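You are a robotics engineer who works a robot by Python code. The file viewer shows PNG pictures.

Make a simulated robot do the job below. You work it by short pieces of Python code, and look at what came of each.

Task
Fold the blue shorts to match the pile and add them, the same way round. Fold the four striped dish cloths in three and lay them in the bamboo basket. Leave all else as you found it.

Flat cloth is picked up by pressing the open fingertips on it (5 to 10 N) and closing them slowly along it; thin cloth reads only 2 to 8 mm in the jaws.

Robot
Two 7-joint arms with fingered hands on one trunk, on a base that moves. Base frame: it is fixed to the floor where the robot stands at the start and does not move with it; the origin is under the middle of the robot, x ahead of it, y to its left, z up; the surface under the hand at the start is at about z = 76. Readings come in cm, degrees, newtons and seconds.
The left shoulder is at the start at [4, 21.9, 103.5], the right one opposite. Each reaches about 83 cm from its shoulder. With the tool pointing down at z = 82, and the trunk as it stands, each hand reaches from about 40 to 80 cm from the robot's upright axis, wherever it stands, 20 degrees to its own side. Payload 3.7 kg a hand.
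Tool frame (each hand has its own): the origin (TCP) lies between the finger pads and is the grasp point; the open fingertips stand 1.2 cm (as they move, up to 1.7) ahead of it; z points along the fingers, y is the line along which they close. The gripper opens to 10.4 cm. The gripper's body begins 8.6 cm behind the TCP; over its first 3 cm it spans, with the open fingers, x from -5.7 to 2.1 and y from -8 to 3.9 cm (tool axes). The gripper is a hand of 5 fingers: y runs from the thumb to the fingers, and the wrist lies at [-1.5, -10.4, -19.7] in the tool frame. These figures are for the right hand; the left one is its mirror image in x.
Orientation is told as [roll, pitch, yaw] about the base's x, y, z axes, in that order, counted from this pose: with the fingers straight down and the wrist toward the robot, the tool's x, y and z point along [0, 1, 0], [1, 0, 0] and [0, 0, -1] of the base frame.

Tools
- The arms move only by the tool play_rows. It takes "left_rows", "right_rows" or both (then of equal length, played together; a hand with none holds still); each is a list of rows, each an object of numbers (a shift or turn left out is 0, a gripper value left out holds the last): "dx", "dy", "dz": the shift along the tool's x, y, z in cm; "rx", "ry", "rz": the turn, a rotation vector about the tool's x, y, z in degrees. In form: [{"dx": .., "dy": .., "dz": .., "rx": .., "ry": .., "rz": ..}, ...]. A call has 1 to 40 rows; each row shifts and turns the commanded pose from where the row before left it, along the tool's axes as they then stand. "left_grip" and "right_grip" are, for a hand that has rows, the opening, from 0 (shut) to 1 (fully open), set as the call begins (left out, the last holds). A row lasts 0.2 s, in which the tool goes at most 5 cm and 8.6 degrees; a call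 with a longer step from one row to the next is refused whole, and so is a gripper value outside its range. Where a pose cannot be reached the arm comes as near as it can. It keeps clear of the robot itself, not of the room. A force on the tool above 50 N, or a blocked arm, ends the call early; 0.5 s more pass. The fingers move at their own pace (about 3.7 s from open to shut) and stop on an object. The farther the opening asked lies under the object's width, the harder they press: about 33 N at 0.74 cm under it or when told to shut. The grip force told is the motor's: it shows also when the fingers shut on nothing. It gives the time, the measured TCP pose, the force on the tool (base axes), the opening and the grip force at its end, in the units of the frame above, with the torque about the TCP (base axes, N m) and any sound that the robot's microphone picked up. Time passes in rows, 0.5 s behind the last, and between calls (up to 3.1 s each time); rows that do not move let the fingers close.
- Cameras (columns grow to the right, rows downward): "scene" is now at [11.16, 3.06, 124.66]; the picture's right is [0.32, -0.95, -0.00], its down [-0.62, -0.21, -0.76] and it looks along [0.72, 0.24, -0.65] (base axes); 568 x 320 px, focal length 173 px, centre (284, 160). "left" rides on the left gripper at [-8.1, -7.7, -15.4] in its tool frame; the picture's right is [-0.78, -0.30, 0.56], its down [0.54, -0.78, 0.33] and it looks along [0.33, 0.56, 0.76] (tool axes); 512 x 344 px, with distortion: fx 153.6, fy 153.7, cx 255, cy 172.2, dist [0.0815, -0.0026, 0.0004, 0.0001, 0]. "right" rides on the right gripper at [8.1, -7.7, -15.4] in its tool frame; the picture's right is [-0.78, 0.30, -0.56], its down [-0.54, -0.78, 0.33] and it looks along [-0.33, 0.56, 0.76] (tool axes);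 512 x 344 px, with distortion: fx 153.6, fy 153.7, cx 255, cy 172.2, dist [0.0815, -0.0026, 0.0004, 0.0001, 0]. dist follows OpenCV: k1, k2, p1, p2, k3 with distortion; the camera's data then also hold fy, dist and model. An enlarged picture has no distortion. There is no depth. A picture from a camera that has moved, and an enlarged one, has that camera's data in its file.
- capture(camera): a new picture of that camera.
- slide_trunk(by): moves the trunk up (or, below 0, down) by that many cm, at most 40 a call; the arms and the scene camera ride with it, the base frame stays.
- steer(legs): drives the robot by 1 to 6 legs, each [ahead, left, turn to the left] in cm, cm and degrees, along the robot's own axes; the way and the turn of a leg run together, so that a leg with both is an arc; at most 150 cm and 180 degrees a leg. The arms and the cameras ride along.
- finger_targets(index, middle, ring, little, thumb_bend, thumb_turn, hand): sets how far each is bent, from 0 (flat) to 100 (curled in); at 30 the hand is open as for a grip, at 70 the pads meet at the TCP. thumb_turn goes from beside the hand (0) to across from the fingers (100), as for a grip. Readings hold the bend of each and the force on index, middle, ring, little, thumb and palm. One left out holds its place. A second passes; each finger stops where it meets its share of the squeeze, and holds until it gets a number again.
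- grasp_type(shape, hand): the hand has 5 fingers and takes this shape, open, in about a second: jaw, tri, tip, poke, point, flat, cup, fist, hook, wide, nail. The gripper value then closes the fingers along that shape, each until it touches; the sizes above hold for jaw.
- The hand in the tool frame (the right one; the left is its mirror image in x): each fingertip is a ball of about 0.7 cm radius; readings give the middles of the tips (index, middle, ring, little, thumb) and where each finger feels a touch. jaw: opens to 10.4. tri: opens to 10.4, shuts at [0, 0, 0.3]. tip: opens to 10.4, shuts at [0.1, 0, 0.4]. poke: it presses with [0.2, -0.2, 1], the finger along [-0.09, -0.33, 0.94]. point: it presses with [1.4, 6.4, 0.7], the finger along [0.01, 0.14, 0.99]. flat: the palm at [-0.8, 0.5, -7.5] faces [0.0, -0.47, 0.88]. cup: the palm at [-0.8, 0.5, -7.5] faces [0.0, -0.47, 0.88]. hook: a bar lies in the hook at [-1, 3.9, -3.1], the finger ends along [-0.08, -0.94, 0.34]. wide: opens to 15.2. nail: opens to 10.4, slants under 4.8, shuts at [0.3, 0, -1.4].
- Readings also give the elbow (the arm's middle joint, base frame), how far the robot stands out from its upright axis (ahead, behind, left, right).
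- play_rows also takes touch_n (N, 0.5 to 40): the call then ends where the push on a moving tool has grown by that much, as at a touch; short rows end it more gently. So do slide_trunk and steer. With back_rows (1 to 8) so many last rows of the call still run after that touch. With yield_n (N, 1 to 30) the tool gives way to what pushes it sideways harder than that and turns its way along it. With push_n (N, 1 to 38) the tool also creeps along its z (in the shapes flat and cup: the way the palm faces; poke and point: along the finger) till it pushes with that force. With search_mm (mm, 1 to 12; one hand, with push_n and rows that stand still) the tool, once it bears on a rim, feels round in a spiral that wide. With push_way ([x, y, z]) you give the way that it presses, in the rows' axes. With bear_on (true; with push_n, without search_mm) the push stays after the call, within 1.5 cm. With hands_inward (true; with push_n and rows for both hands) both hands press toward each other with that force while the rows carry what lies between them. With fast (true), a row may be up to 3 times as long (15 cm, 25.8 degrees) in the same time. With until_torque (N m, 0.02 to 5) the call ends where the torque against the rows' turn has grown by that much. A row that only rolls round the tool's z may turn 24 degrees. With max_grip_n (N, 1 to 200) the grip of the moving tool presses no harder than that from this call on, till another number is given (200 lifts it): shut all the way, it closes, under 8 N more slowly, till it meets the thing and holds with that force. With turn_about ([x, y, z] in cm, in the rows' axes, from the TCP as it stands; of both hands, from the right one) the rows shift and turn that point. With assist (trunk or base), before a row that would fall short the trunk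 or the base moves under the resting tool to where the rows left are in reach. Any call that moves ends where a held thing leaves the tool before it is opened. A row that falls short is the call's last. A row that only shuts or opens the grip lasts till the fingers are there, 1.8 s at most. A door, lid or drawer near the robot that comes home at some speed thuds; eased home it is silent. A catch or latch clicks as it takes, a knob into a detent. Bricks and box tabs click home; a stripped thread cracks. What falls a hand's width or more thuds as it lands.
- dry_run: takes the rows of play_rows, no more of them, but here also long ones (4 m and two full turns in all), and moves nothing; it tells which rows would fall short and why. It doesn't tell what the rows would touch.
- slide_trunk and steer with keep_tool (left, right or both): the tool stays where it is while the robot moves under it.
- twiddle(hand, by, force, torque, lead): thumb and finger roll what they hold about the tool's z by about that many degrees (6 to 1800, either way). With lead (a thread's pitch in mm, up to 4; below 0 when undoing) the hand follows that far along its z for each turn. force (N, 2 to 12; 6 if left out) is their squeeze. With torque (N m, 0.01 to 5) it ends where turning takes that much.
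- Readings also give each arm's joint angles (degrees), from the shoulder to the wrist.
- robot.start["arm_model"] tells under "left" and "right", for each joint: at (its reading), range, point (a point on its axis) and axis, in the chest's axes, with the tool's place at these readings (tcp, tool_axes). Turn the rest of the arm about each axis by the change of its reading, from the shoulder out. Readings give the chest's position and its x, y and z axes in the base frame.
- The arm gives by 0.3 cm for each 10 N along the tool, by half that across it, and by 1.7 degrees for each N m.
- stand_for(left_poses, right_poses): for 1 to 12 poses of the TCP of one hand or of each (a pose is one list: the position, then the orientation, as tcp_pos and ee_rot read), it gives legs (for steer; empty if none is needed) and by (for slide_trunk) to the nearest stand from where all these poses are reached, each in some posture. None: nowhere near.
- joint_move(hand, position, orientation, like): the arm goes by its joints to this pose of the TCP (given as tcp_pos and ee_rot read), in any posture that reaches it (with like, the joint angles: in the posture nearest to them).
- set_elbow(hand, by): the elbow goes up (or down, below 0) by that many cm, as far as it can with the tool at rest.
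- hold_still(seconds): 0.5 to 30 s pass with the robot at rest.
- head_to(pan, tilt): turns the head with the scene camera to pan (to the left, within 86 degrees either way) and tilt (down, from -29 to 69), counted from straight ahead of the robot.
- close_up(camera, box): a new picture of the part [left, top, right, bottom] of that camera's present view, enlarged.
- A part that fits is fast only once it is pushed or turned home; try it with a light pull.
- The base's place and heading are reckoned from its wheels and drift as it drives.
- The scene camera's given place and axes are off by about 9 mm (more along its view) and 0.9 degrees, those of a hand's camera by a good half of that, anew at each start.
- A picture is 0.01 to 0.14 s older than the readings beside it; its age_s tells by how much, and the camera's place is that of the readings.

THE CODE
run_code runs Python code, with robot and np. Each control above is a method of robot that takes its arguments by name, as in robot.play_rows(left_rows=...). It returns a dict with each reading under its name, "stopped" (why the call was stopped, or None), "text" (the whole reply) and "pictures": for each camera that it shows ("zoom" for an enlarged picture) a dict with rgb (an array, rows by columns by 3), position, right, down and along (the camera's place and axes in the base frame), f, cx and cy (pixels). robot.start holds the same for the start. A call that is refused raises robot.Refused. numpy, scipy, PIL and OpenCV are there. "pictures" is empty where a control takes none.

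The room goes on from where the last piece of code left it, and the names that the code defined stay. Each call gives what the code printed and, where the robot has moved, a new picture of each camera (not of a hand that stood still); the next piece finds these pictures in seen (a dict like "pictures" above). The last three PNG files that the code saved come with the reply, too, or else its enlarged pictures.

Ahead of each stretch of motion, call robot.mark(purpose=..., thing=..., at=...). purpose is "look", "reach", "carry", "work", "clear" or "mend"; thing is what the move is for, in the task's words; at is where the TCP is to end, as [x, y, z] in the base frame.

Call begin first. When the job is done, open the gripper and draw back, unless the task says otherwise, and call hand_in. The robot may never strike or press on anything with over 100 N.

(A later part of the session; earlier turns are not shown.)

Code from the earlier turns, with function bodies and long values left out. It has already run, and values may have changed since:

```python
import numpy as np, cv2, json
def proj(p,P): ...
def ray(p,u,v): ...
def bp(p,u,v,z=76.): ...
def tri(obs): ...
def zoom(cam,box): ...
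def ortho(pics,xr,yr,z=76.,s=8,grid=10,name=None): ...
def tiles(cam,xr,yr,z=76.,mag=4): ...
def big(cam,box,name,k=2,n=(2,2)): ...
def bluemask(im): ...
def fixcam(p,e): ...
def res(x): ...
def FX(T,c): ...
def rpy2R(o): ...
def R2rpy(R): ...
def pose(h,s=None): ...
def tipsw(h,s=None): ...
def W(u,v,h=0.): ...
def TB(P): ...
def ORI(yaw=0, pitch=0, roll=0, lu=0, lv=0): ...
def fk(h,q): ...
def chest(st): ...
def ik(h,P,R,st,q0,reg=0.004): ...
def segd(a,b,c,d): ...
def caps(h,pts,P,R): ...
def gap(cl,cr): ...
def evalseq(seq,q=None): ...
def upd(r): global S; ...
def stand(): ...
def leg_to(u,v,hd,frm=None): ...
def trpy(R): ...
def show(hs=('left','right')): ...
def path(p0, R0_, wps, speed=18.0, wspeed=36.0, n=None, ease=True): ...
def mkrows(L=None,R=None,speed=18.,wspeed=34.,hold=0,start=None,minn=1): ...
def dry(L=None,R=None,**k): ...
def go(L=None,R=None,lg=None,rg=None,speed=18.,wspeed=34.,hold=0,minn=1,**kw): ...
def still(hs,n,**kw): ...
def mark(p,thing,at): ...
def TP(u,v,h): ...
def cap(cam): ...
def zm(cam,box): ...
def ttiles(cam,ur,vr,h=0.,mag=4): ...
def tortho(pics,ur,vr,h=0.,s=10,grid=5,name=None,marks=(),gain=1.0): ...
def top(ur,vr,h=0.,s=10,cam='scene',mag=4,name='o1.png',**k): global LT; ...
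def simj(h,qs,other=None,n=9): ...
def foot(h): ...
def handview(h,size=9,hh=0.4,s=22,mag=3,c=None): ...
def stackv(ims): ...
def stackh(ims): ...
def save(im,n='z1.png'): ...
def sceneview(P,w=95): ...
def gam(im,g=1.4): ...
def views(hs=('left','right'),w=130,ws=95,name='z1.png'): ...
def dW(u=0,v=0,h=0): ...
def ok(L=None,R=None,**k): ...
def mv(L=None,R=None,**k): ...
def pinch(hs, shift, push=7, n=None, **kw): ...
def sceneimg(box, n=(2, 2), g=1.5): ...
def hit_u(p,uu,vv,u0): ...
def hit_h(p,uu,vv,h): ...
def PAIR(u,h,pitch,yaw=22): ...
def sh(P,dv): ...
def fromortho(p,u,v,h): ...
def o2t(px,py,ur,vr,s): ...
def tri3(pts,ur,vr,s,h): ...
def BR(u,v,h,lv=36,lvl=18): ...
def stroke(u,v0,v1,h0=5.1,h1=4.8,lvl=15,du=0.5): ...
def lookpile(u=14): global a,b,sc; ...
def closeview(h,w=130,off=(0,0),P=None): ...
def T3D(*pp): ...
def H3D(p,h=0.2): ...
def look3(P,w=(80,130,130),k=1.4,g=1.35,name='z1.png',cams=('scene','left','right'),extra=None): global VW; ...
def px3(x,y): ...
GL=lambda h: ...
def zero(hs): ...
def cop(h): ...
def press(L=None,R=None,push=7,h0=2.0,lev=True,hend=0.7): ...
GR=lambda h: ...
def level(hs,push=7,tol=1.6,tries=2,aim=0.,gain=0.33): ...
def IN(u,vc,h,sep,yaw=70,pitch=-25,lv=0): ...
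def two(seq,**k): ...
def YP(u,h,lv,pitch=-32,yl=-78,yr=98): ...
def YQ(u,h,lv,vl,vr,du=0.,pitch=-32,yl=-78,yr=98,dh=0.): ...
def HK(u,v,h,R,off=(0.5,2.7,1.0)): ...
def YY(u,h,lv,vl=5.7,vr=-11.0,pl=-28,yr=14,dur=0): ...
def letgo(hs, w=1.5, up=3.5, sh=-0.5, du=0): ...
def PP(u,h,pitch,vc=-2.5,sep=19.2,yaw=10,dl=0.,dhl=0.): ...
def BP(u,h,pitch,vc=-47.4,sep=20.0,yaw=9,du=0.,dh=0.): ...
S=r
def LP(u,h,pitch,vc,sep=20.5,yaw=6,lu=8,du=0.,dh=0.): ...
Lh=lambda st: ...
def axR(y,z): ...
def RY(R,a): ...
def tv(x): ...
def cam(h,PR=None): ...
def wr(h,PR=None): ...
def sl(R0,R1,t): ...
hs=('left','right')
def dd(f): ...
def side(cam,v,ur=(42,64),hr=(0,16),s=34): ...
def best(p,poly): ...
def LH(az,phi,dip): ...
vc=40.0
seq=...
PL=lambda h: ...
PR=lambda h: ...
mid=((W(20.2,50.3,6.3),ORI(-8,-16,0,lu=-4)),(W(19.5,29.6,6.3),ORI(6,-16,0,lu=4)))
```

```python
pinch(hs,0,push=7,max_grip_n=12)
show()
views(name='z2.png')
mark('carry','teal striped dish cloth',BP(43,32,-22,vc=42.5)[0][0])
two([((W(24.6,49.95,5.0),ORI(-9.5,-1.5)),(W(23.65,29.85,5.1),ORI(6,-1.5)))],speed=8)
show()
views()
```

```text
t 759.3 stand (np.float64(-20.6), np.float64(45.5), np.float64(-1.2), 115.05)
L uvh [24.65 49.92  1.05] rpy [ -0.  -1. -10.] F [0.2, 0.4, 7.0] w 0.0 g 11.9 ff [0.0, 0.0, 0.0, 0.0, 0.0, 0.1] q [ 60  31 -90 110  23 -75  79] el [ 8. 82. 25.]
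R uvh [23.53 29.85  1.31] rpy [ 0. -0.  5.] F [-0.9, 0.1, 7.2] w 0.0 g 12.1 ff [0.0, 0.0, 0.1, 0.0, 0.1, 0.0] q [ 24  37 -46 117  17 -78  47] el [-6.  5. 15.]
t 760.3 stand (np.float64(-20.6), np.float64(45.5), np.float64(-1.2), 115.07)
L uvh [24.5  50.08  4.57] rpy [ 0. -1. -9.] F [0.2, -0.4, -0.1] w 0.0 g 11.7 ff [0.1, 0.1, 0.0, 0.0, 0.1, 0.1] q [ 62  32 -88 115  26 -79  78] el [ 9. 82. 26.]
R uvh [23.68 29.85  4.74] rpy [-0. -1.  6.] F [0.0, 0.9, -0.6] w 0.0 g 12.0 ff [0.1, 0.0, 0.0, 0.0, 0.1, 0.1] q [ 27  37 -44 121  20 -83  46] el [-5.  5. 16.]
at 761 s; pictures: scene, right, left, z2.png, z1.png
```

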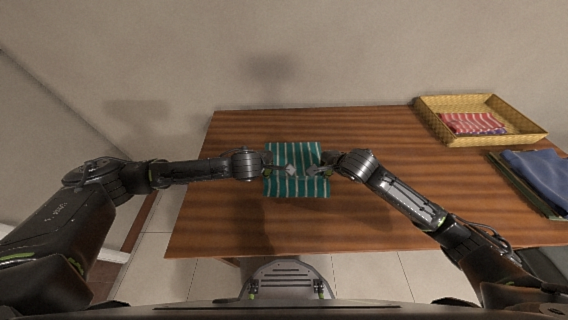

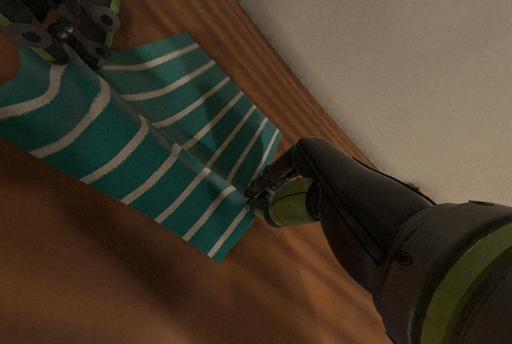

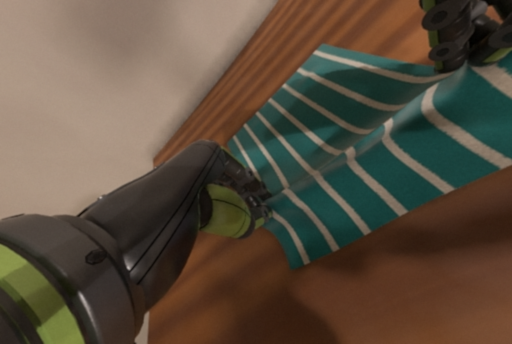

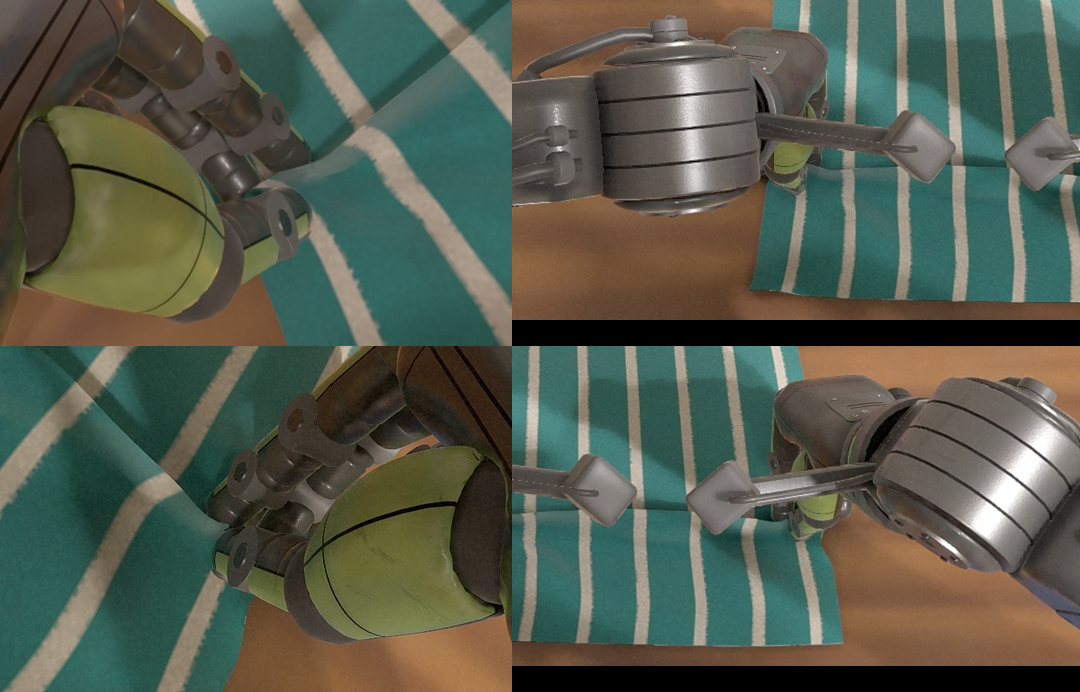

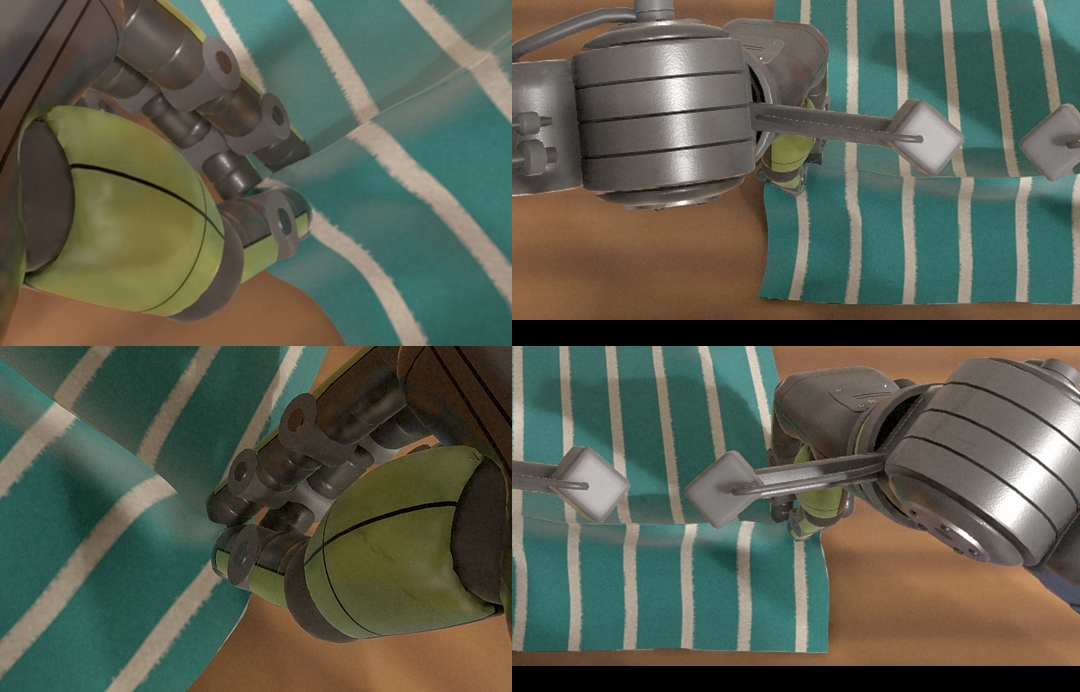

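```python
seq=[BP(26,10.5,-4,vc=40.2,sep=20.0,yaw=8.5,du=-0.8),BP(33,21.5,-12,vc=41.2,sep=20.0,du=-0.5),BP(43,32,-22,vc=42.3,sep=20.0,du=-0.4)]
two(seq,speed=14,hold=3)
show()
look3(W(43,42,22),w=(170,240,240),k=1.3,name='z1.png')
```

```text
t 766.9 stand (np.float64(-20.6), np.float64(45.5), np.float64(-1.2), 115.1)
L uvh [43.03 52.16 32.11] rpy [  4. -22. -10.] F [0.0, 0.1, 0.1] w 0.0 g 11.9 ff [0.0, 0.0, 0.0, 0.0, 0.1, 0.1] q [ 89  29 -73  94  39 -75  56] el [13. 80. 39.]
R uvh [42.65 32.45 32.15] rpy [ -4. -22.  10.] F [0.9, 0.4, -0.6] w 0.0 g 11.7 ff [0.0, 0.0, 0.0, 0.0, 0.0, 0.0] q [ 66  22 -39  96  27 -84  30] el [11. 12. 28.]
at 767 s; pictures: scene, right, left, z1.png
```

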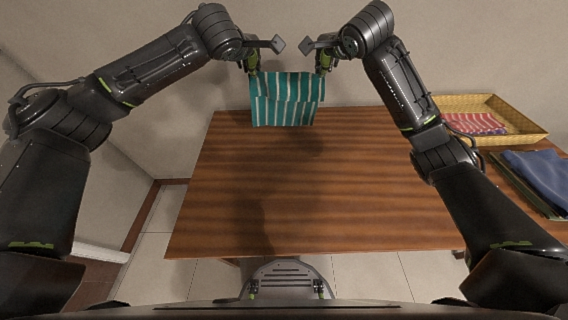

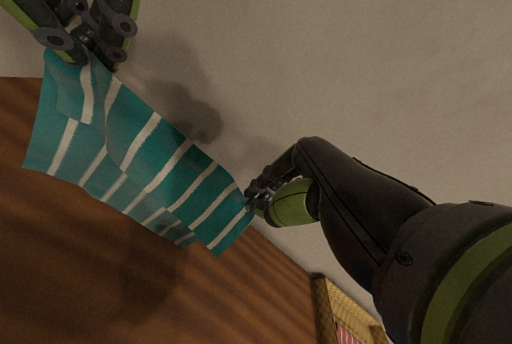

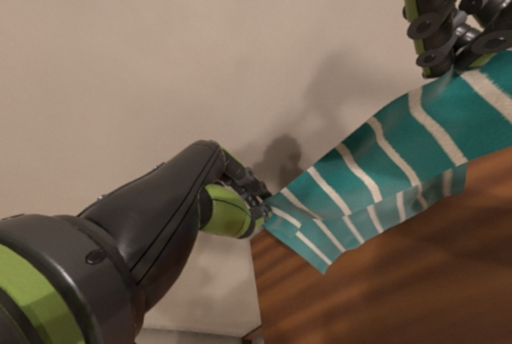

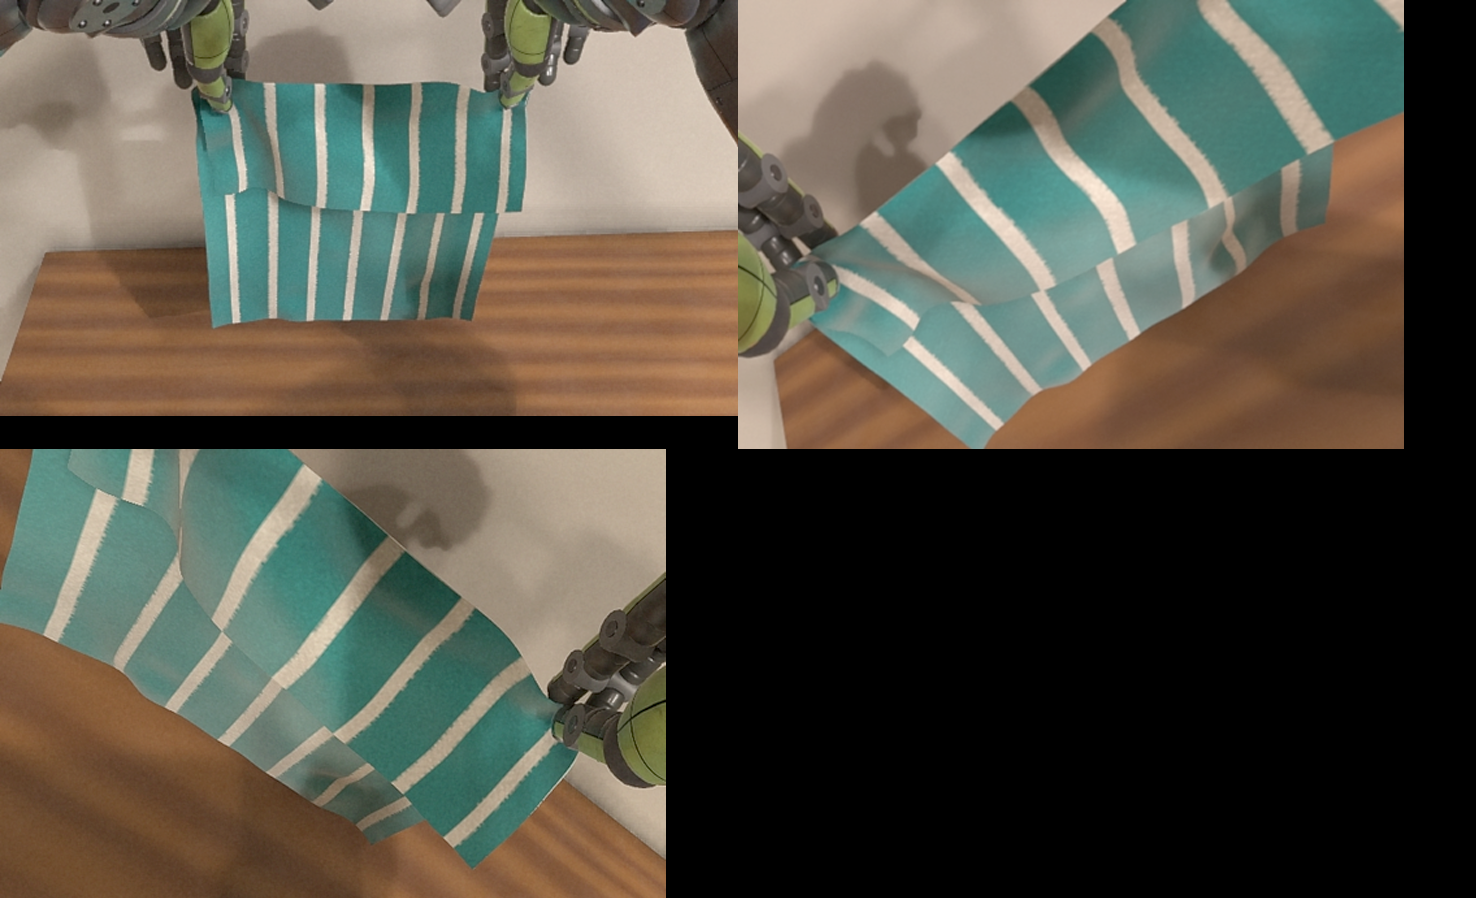

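```python
print('short hem'); T3D((243,190),(916,326),(133,503)); T3D((321,207),(1046,289),(220,627)); T3D((367,211),(1125,249),(281,683)); T3D((459,212),(1322,147),(399,787)); T3D((504,212),(453,846))
print('long hem'); T3D((237,323),(1001,426),(51,638)); T3D((348,320),(1137,335),(226,743)); T3D((457,318),(1290,235),(361,825))
print('ridge'); T3D((320,84),(945,157)); T3D((368,85),(1020,92),(398,545)); T3D((418,83),(1103,22),(468,600))
```

```text
short hem
[43.33 51.81 23.69] [0.08 0.22 0.2 ]
[41.31 45.71 23.31] [0.1  0.17 0.17]
[40.87 42.26 23.21] [0.03 0.15 0.17]
[39.8  35.4  23.59] [0.05 0.17 0.19]
[38.86 32.1  24.14] [0.06 0.06]
long hem
[43.28 54.07 10.15] [0.08 0.31 0.36]
[43.98 43.71  9.47] [0.12 0.32 0.35]
[44.64 33.38  8.71] [0.05 0.32 0.37]
ridge
[41.04 45.34 32.88] [0.15 0.15]
[42.03 42.03 32.28] [0.2  0.16 0.16]
[41.97 38.8  32.42] [0.11 0.12 0.22]
at 767 s; pictures: none, as the robot has not moved
```

```python
p=cap('scene')
for px in [(200,258),(290,255),(380,252),(440,250)]:
    col=p['rgb'][235:275,px[0]].astype(float)
    red=col[:,0]-col[:,2]
    j=np.argmin(np.diff(red)); y=235+j+0.5
    print(px[0],y,hit_h(p,px[0],y,0.0) if hit_h.__code__.co_argcount>=4 else None)
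```

```text
200 258.5 [-1.28 69.84  0.  ]
290 255.5 [-1.35 43.51  0.  ]
380 251.5 [-1.17 16.87  0.  ]
440 249.5 [-1.22 -1.    0.  ]
at 767 s; pictures: none, as the robot has not moved
```

```python
mark('carry','teal striped dish cloth',W(41,-36,32))
upd(robot.steer(legs=[leg_to(-22.2,-43.4,0)]))
print(S['stopped'])
show()
look3(W(48,-46,6),w=(150,260,260),k=1.3,name='z1.png')
```

```text
None
t 772.6 stand (np.float64(-22.1), np.float64(-44.6), np.float64(0.5), 115.1)
L uvh [ 41.3  -35.9   32.08] rpy [  4. -22.  -8.] F [-0.1, 0.2, 0.1] w 0.0 g 11.8 ff [0.0, 0.1, 0.1, 0.0, 0.0, 0.0] q [ 89  29 -73  94  39 -75  56] el [10. -9. 39.]
R uvh [ 41.4  -55.62  32.17] rpy [ -4. -22.  12.] F [1.0, 0.5, -0.5] w 0.0 g 11.8 ff [0.0, 0.1, 0.0, 0.0, 0.0, 0.1] q [ 66  22 -39  96  27 -84  30] el [ 10. -77.  28.]
at 773 s; pictures: scene, right, left, z1.png
```

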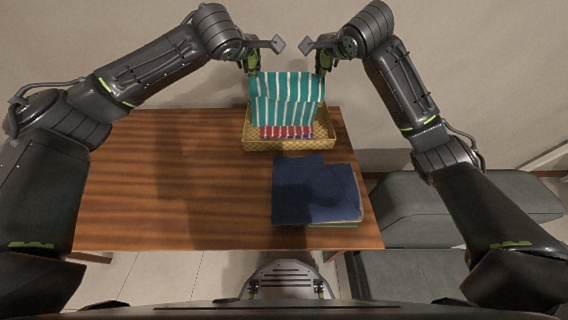

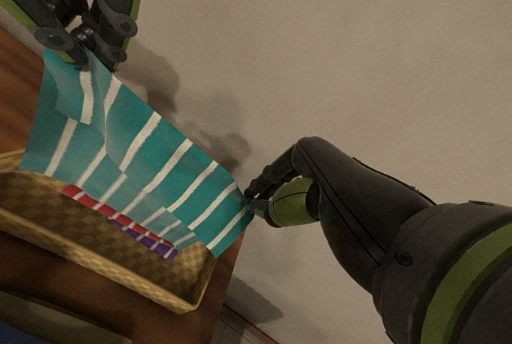

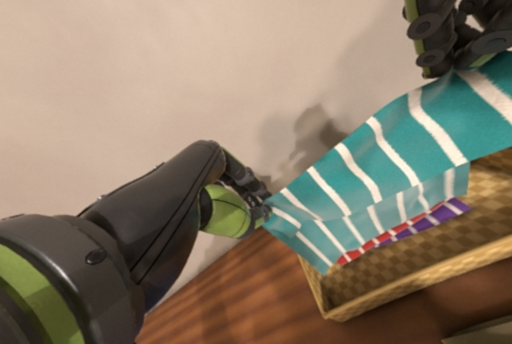

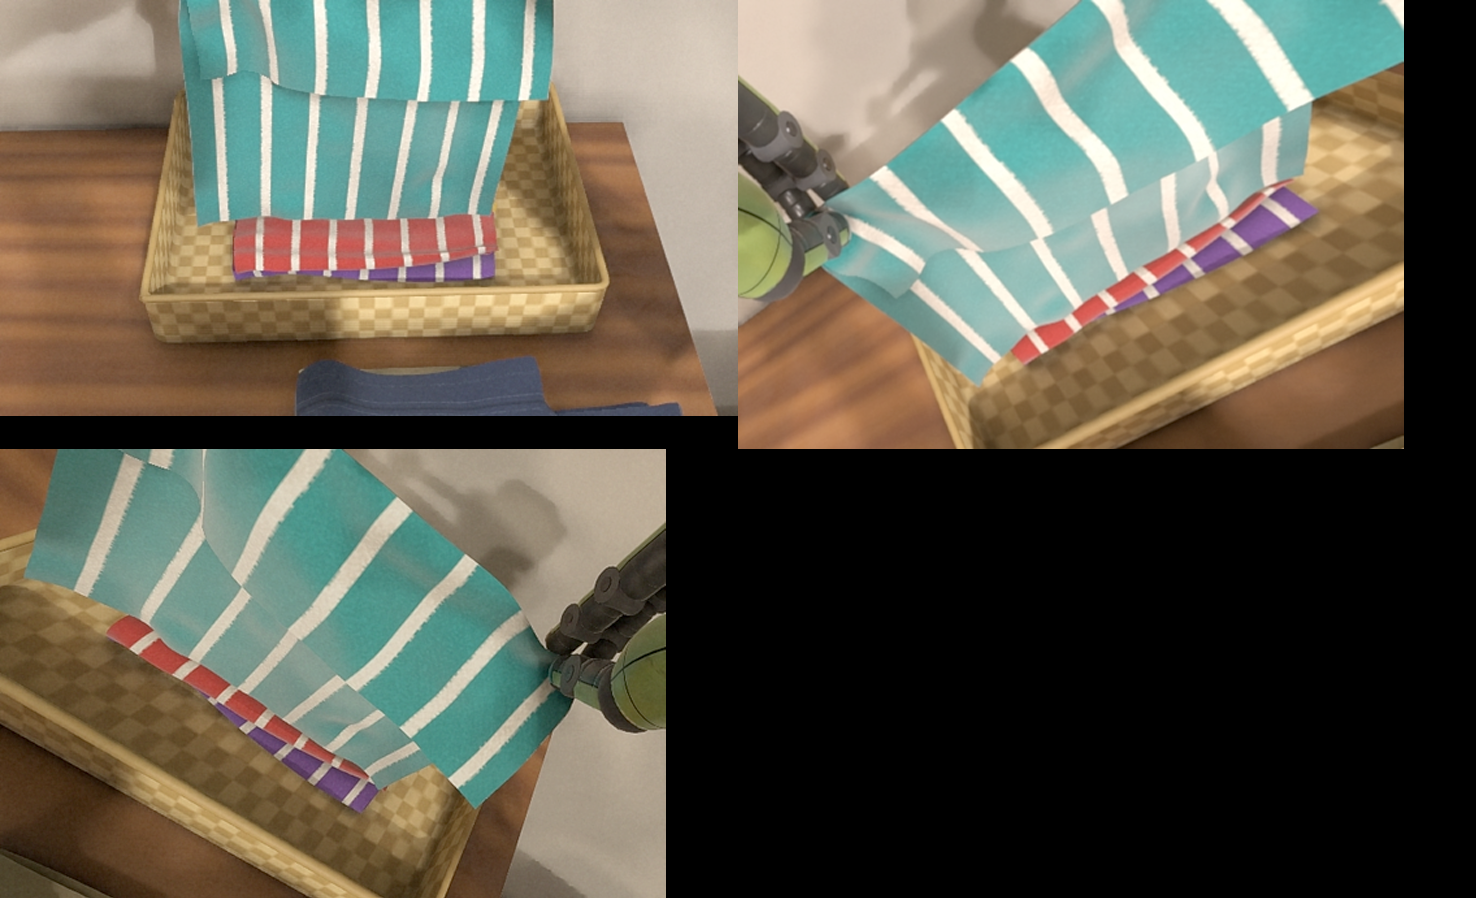

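```python
print('rim', H3D((141,298),6.5), H3D((608,286),6.5))
print('red near', H3D((234,270),2.6), H3D((367,268),2.2), H3D((495,250),2.4))
print('purple near', H3D((235,278),1.3), H3D((366,280),1.3), H3D((494,277),1.3))
print('long hem'); T3D((198,227),(978,386),(25,577)); T3D((225,223),(997,361),(81,593)); T3D((352,218),(1123,282),(241,689)); T3D((472,214),(1269,182),(366,772)); T3D((490,214),(1305,175),(379,789))
```

```text
rim [ 36.73 -27.15   6.5 ] [ 37.5  -65.44   6.5 ]
red near [ 43.74 -33.75   2.6 ] [ 44.21 -45.78   2.2 ] [ 46.15 -57.6    2.4 ]
purple near [ 44.01 -33.66   1.3 ] [ 43.57 -45.68   1.3 ] [ 43.77 -57.4    1.3 ]
long hem
[ 40.6  -32.1   10.64] [0.05 0.1  0.06]
[ 41.62 -34.07  10.19] [0.07 0.11 0.17]
[ 42.2  -44.3   10.04] [0.19 0.21 0.27]
[ 42.8  -54.47   9.76] [0.05 0.1  0.06]
[ 41.99 -55.77  10.38] [0.02 0.07 0.06]
at 773 s; pictures: none, as the robot has not moved
```

```python
seq=[BP(u,h,p,vc=v,sep=20.05) for u,h,p,v in [(44.2,27.5,-25,-46.8),(46.5,24.2,-27,-47.0),(49.5,22.2,-29,-46.9),(54.1,17.8,-33,-46.6),(58.3,13.6,-35,-46.3)]]
evalseq([(stand(),)+s for s in seq[-1:]])
mark('work','teal striped dish cloth (fold into the basket)',seq[-1][0][0])
two(seq,speed=10)
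show()
look3(W(52,-46,5),w=(110,220,220),k=1.3,name='z1.png')
save(np.hstack([side('left',-33.7),side('right',-57.8)]),'z2.png')
```

```text
(np.float64(-22.1), np.float64(-44.6), np.float64(0.5), 115.1)  l e=0.0/0 q=[ 73   3 -79  30   8 -21  64] el=[ 12 -22  30] r e=0.0/0 q=[ 63   6 -44  37   4 -23  33] el=[ 11 -68  25] gap 0.1
t 777.2 stand (np.float64(-22.1), np.float64(-44.6), np.float64(0.5), 115.12)
L uvh [ 58.35 -36.36  13.6 ] rpy [  6. -34. -11.] F [-0.1, 0.0, 0.0] w 0.0 g 11.7 ff [0.1, 0.0, 0.1, 0.0, 0.0, 0.0] q [ 72   5 -76  34   6 -24  64] el [ 12. -21.  29.]
R uvh [ 58.35 -56.42  13.55] rpy [ -6. -35.  11.] F [1.6, 0.5, -0.4] w 0.0 g 12.0 ff [0.0, 0.1, 0.1, 0.1, 0.1, 0.1] q [ 61   6 -42  40   4 -24  31] el [ 10. -68.  25.]
at 777 s; pictures: scene, right, left, z1.png, z2.png
```

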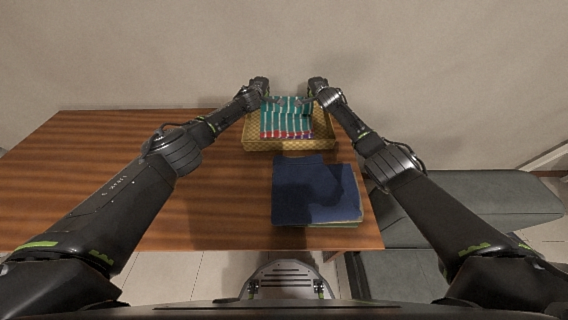

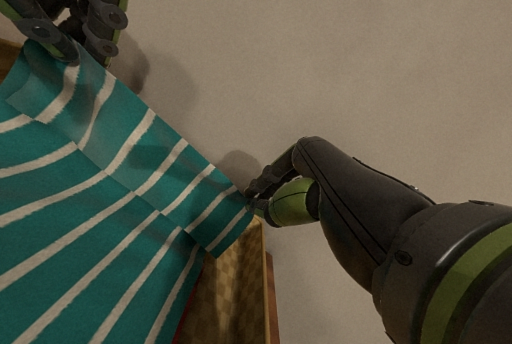

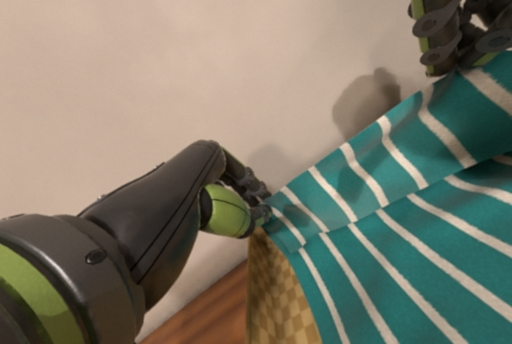

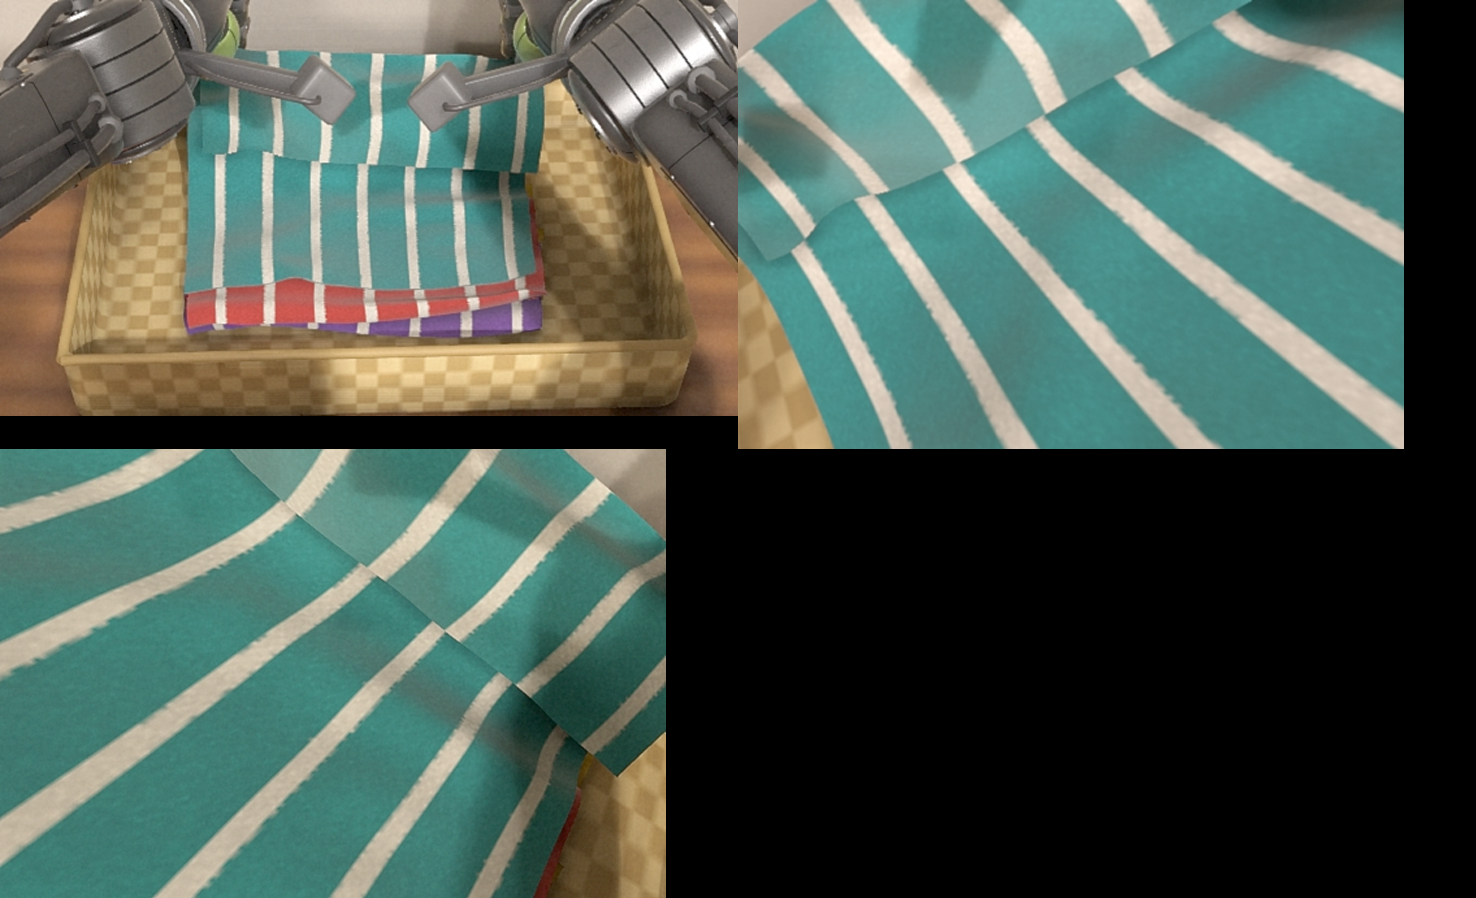

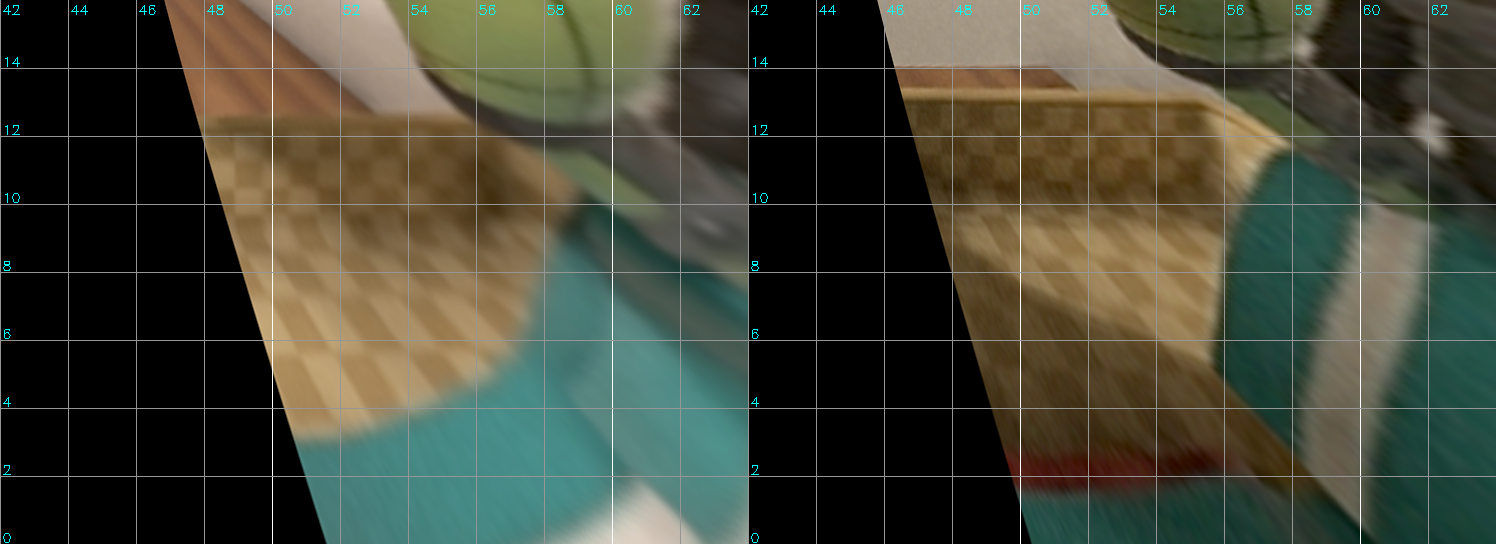

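```python
print('E hem',H3D((184,293),3.2),H3D((368,288),3.0),H3D((536,275),3.0))
print('S hem'); T3D((234,152),(808,236)); T3D((327,162),(965,158),(293,505)); T3D((374,165),(1056,111),(378,574)); T3D((421,167),(1160,52),(455,636)); T3D((516,172),(592,750))
```

```text
E hem [ 45.73 -33.51   3.2 ] [ 46.21 -45.83   3.  ] [ 47.29 -57.21   3.  ]
S hem
[ 57.26 -36.49   5.78] [0.03 0.03]
[ 56.89 -42.97   5.34] [0.2  0.17 0.34]
[ 57.16 -46.32   4.7 ] [0.12 0.26 0.32]
[ 57.02 -49.79   4.54] [0.04 0.24 0.27]
[ 56.34 -56.64   4.62] [0.14 0.14]
at 777 s; pictures: none, as the robot has not moved
```

```python
seq=[BP(u,h,p,vc=v,sep=20.05) for u,h,p,v in [(57.1,12.5,-36,-46.2),(54.5,12.0,-37,-46.1),(51.7,10.6,-35,-46.0),(49.4,8.4,-32,-45.9),(47.9,6.2,-29,-45.8),(47.1,5.2,-28,-45.8)]]
mark('work','teal striped dish cloth (fold into the basket)',seq[-1][0][0])
two(seq,speed=8)
show()
look3(W(51,-46,4),w=(110,260,260),k=1.3,name='z1.png')
```

```text
t 780.2 stand (np.float64(-22.1), np.float64(-44.6), np.float64(0.5), 115.14)
L uvh [ 47.04 -35.7    5.27] rpy [  5. -28. -10.] F [0.1, -0.1, 0.2] w 0.0 g 11.8 ff [0.0, 0.0, 0.0, 0.1, 0.0, 0.1] q [ 60  21 -79  70   0 -43  72] el [  8. -13.  24.]
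R uvh [ 47.02 -55.81   5.22] rpy [ -5. -27.  10.] F [1.4, 0.4, -0.2] w 0.0 g 12.4 ff [0.0, 0.0, 0.0, 0.0, 0.0, 0.0] q [ 41  16 -42  72  -1 -41  38] el [  3. -73.  16.]
at 780 s; pictures: scene, right, left, z1.png
```

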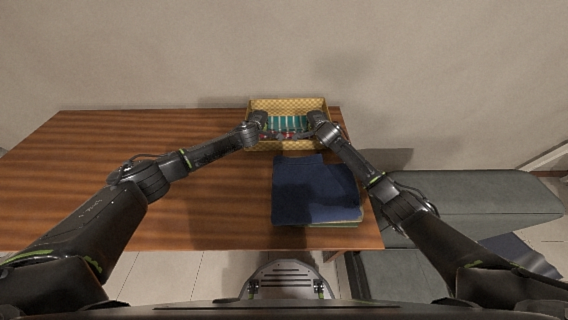

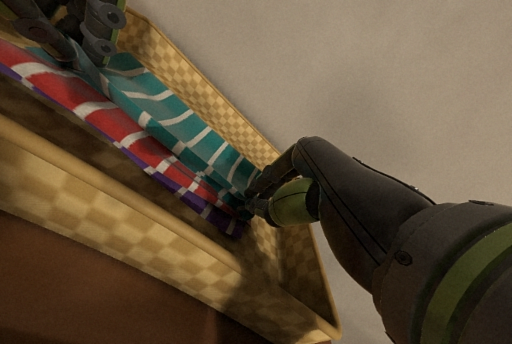

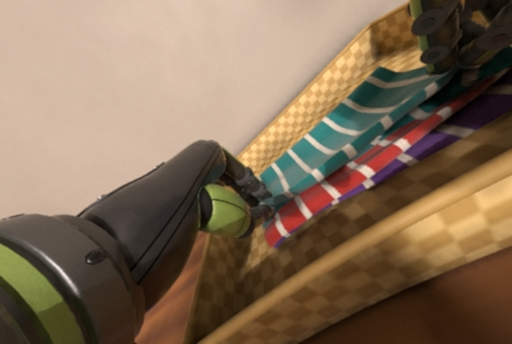

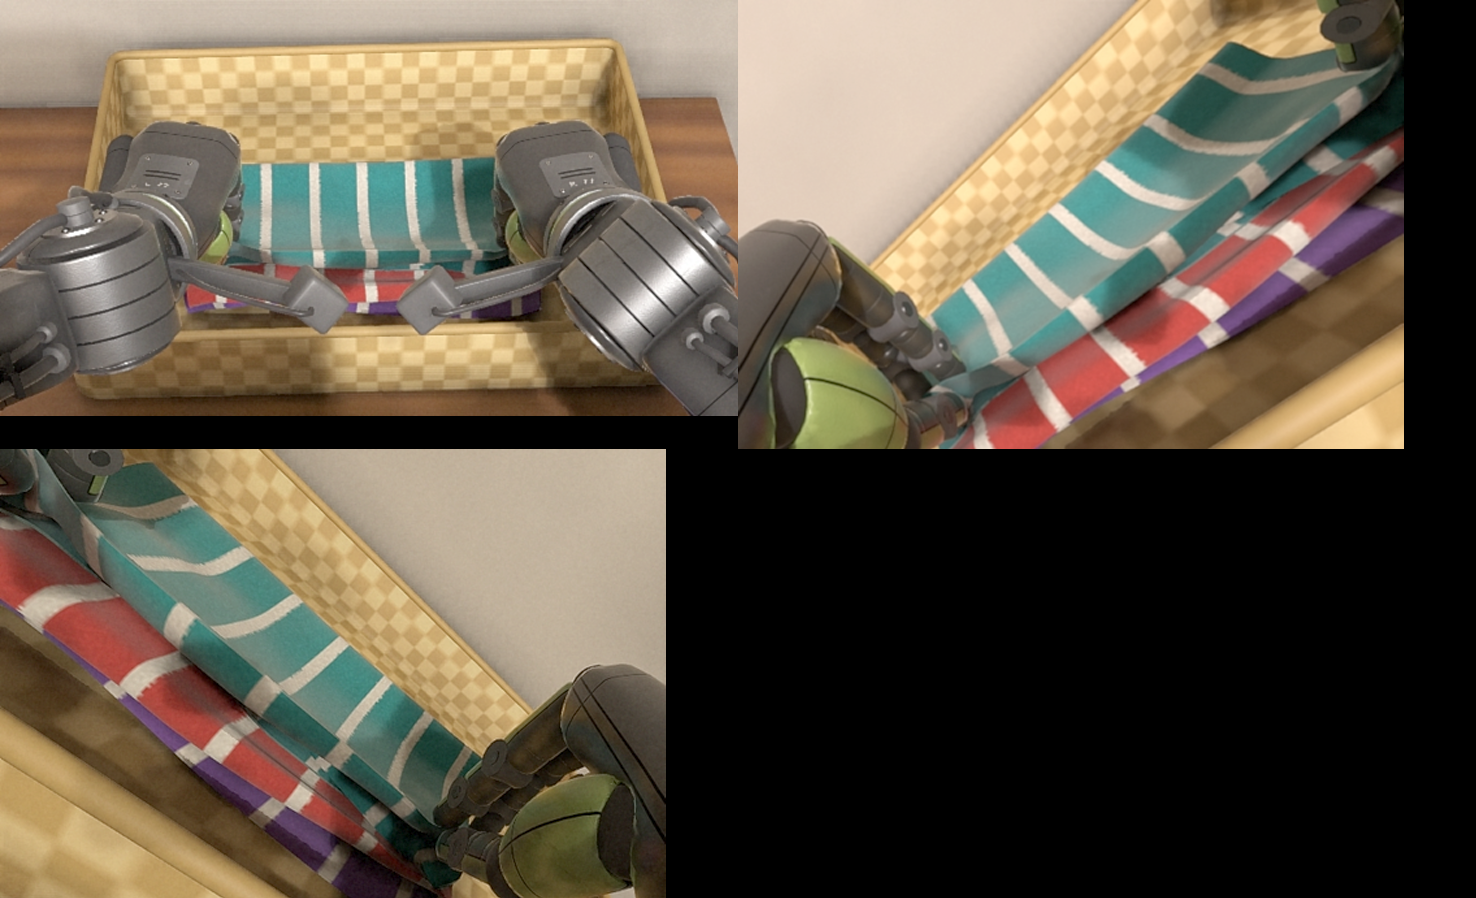

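```python
show()
look3(W(50,-46,4),w=(110,260,260),k=1.3)
```

```text
t 780.2 stand (np.float64(-22.1), np.float64(-44.6), np.float64(0.5), 115.14)
L uvh [ 47.04 -35.7    5.27] rpy [  5. -28. -10.] F [0.1, -0.1, 0.2] w 0.0 g 11.8 ff [0.0, 0.0, 0.0, 0.1, 0.0, 0.1] q [ 60  21 -79  70   0 -43  72] el [  8. -13.  24.]
R uvh [ 47.02 -55.81   5.22] rpy [ -5. -27.  10.] F [1.4, 0.4, -0.2] w 0.0 g 12.4 ff [0.0, 0.0, 0.0, 0.0, 0.0, 0.0] q [ 41  16 -42  72  -1 -41  38] el [  3. -73.  16.]
at 780 s; pictures: z1.png
```

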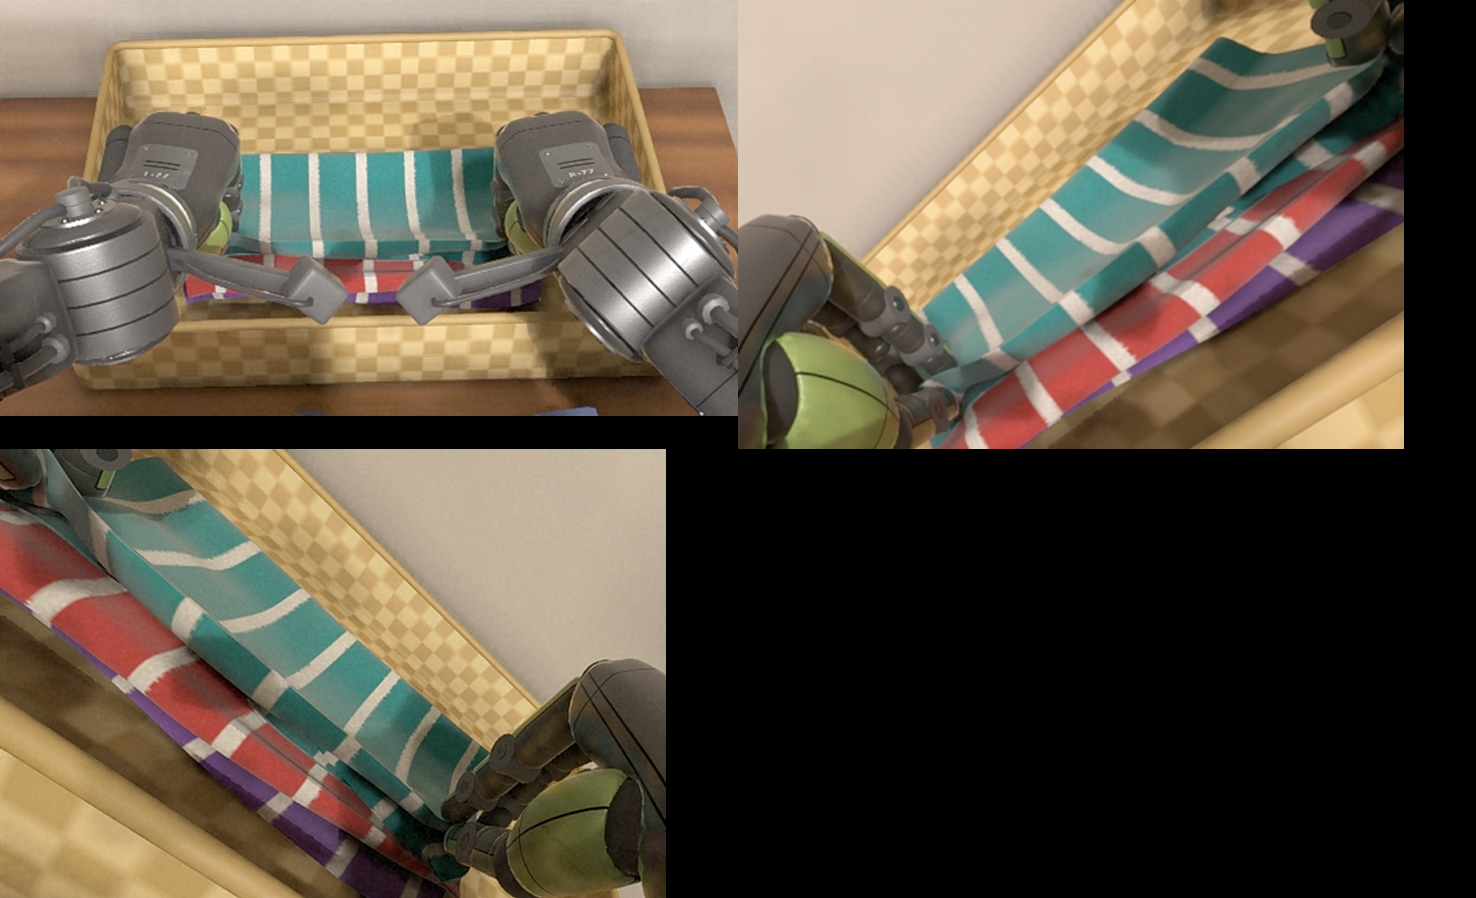

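```python
hs=('left','right')
mark('clear','teal striped dish cloth',W(45,-36,10))
r=letgo(hs,w=1.9,sh=-0.3,up=4.5,du=-2.0)
show()
look3(W(50,-46,4),w=(110,260,260),k=1.3)
```

```text
t 782.8 stand (np.float64(-22.1), np.float64(-44.6), np.float64(0.5), 115.14)
L uvh [ 44.86 -35.59   9.56] rpy [  5. -28. -10.] F [-0.3, 0.5, 0.2] w 1.88 g 0.0 ff [0.1, 0.0, 0.1, 0.0, 0.1, 0.0] q [ 62  26 -77  82   4 -51  68] el [  8. -10.  25.]
R uvh [ 44.73 -55.79   9.58] rpy [ -5. -27.  10.] F [1.6, 0.2, -0.4] w 1.74 g 0.1 ff [0.0, 0.0, 0.0, 0.0, 0.1, 0.0] q [ 40  19 -41  84   1 -51  36] el [  3. -75.  17.]
at 783 s; pictures: scene, right, left, z1.png
```

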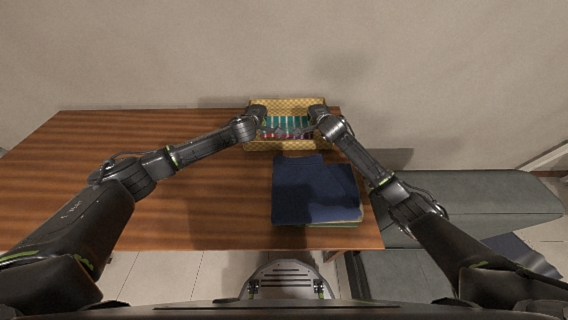

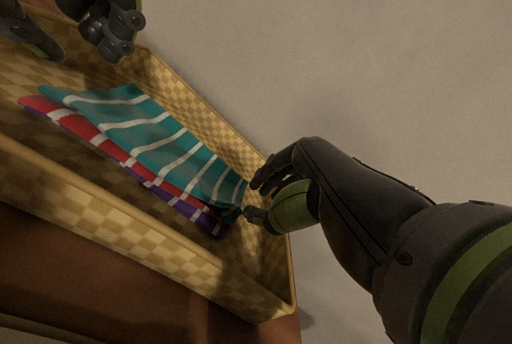

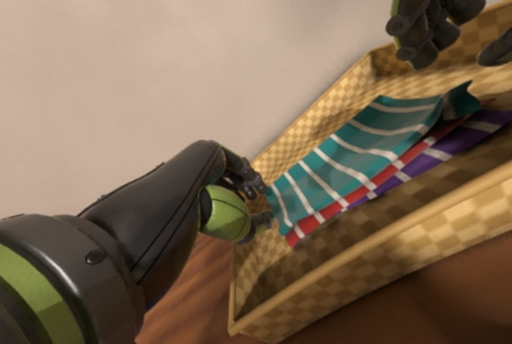

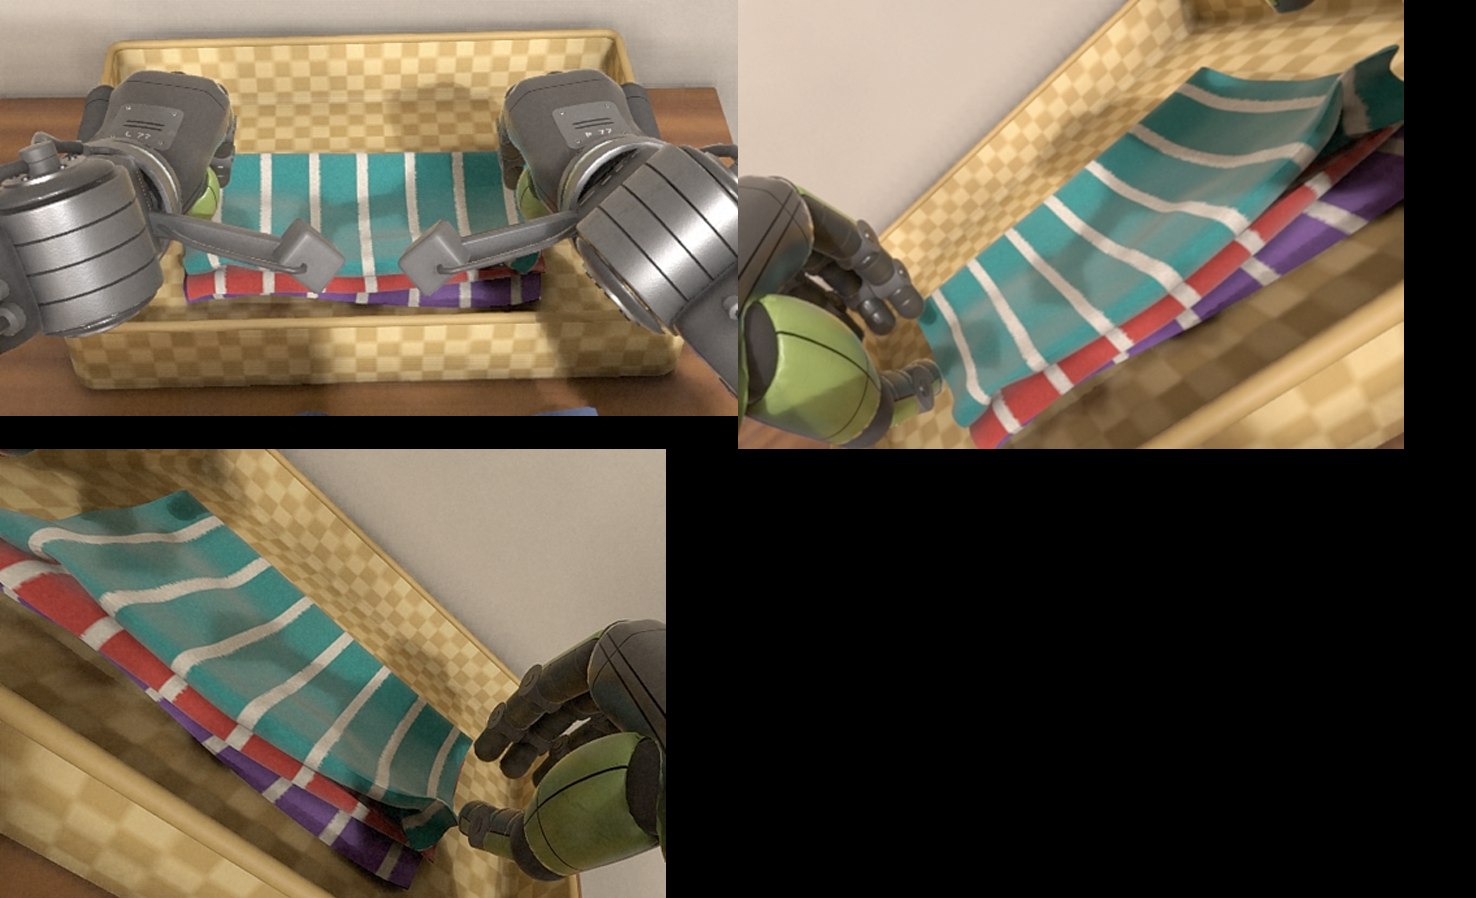

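```python
look3(W(46.5,-56.5,3.5),w=(50,80,90),k=1.5)
```

```text
at 783 s; pictures: z1.png
```

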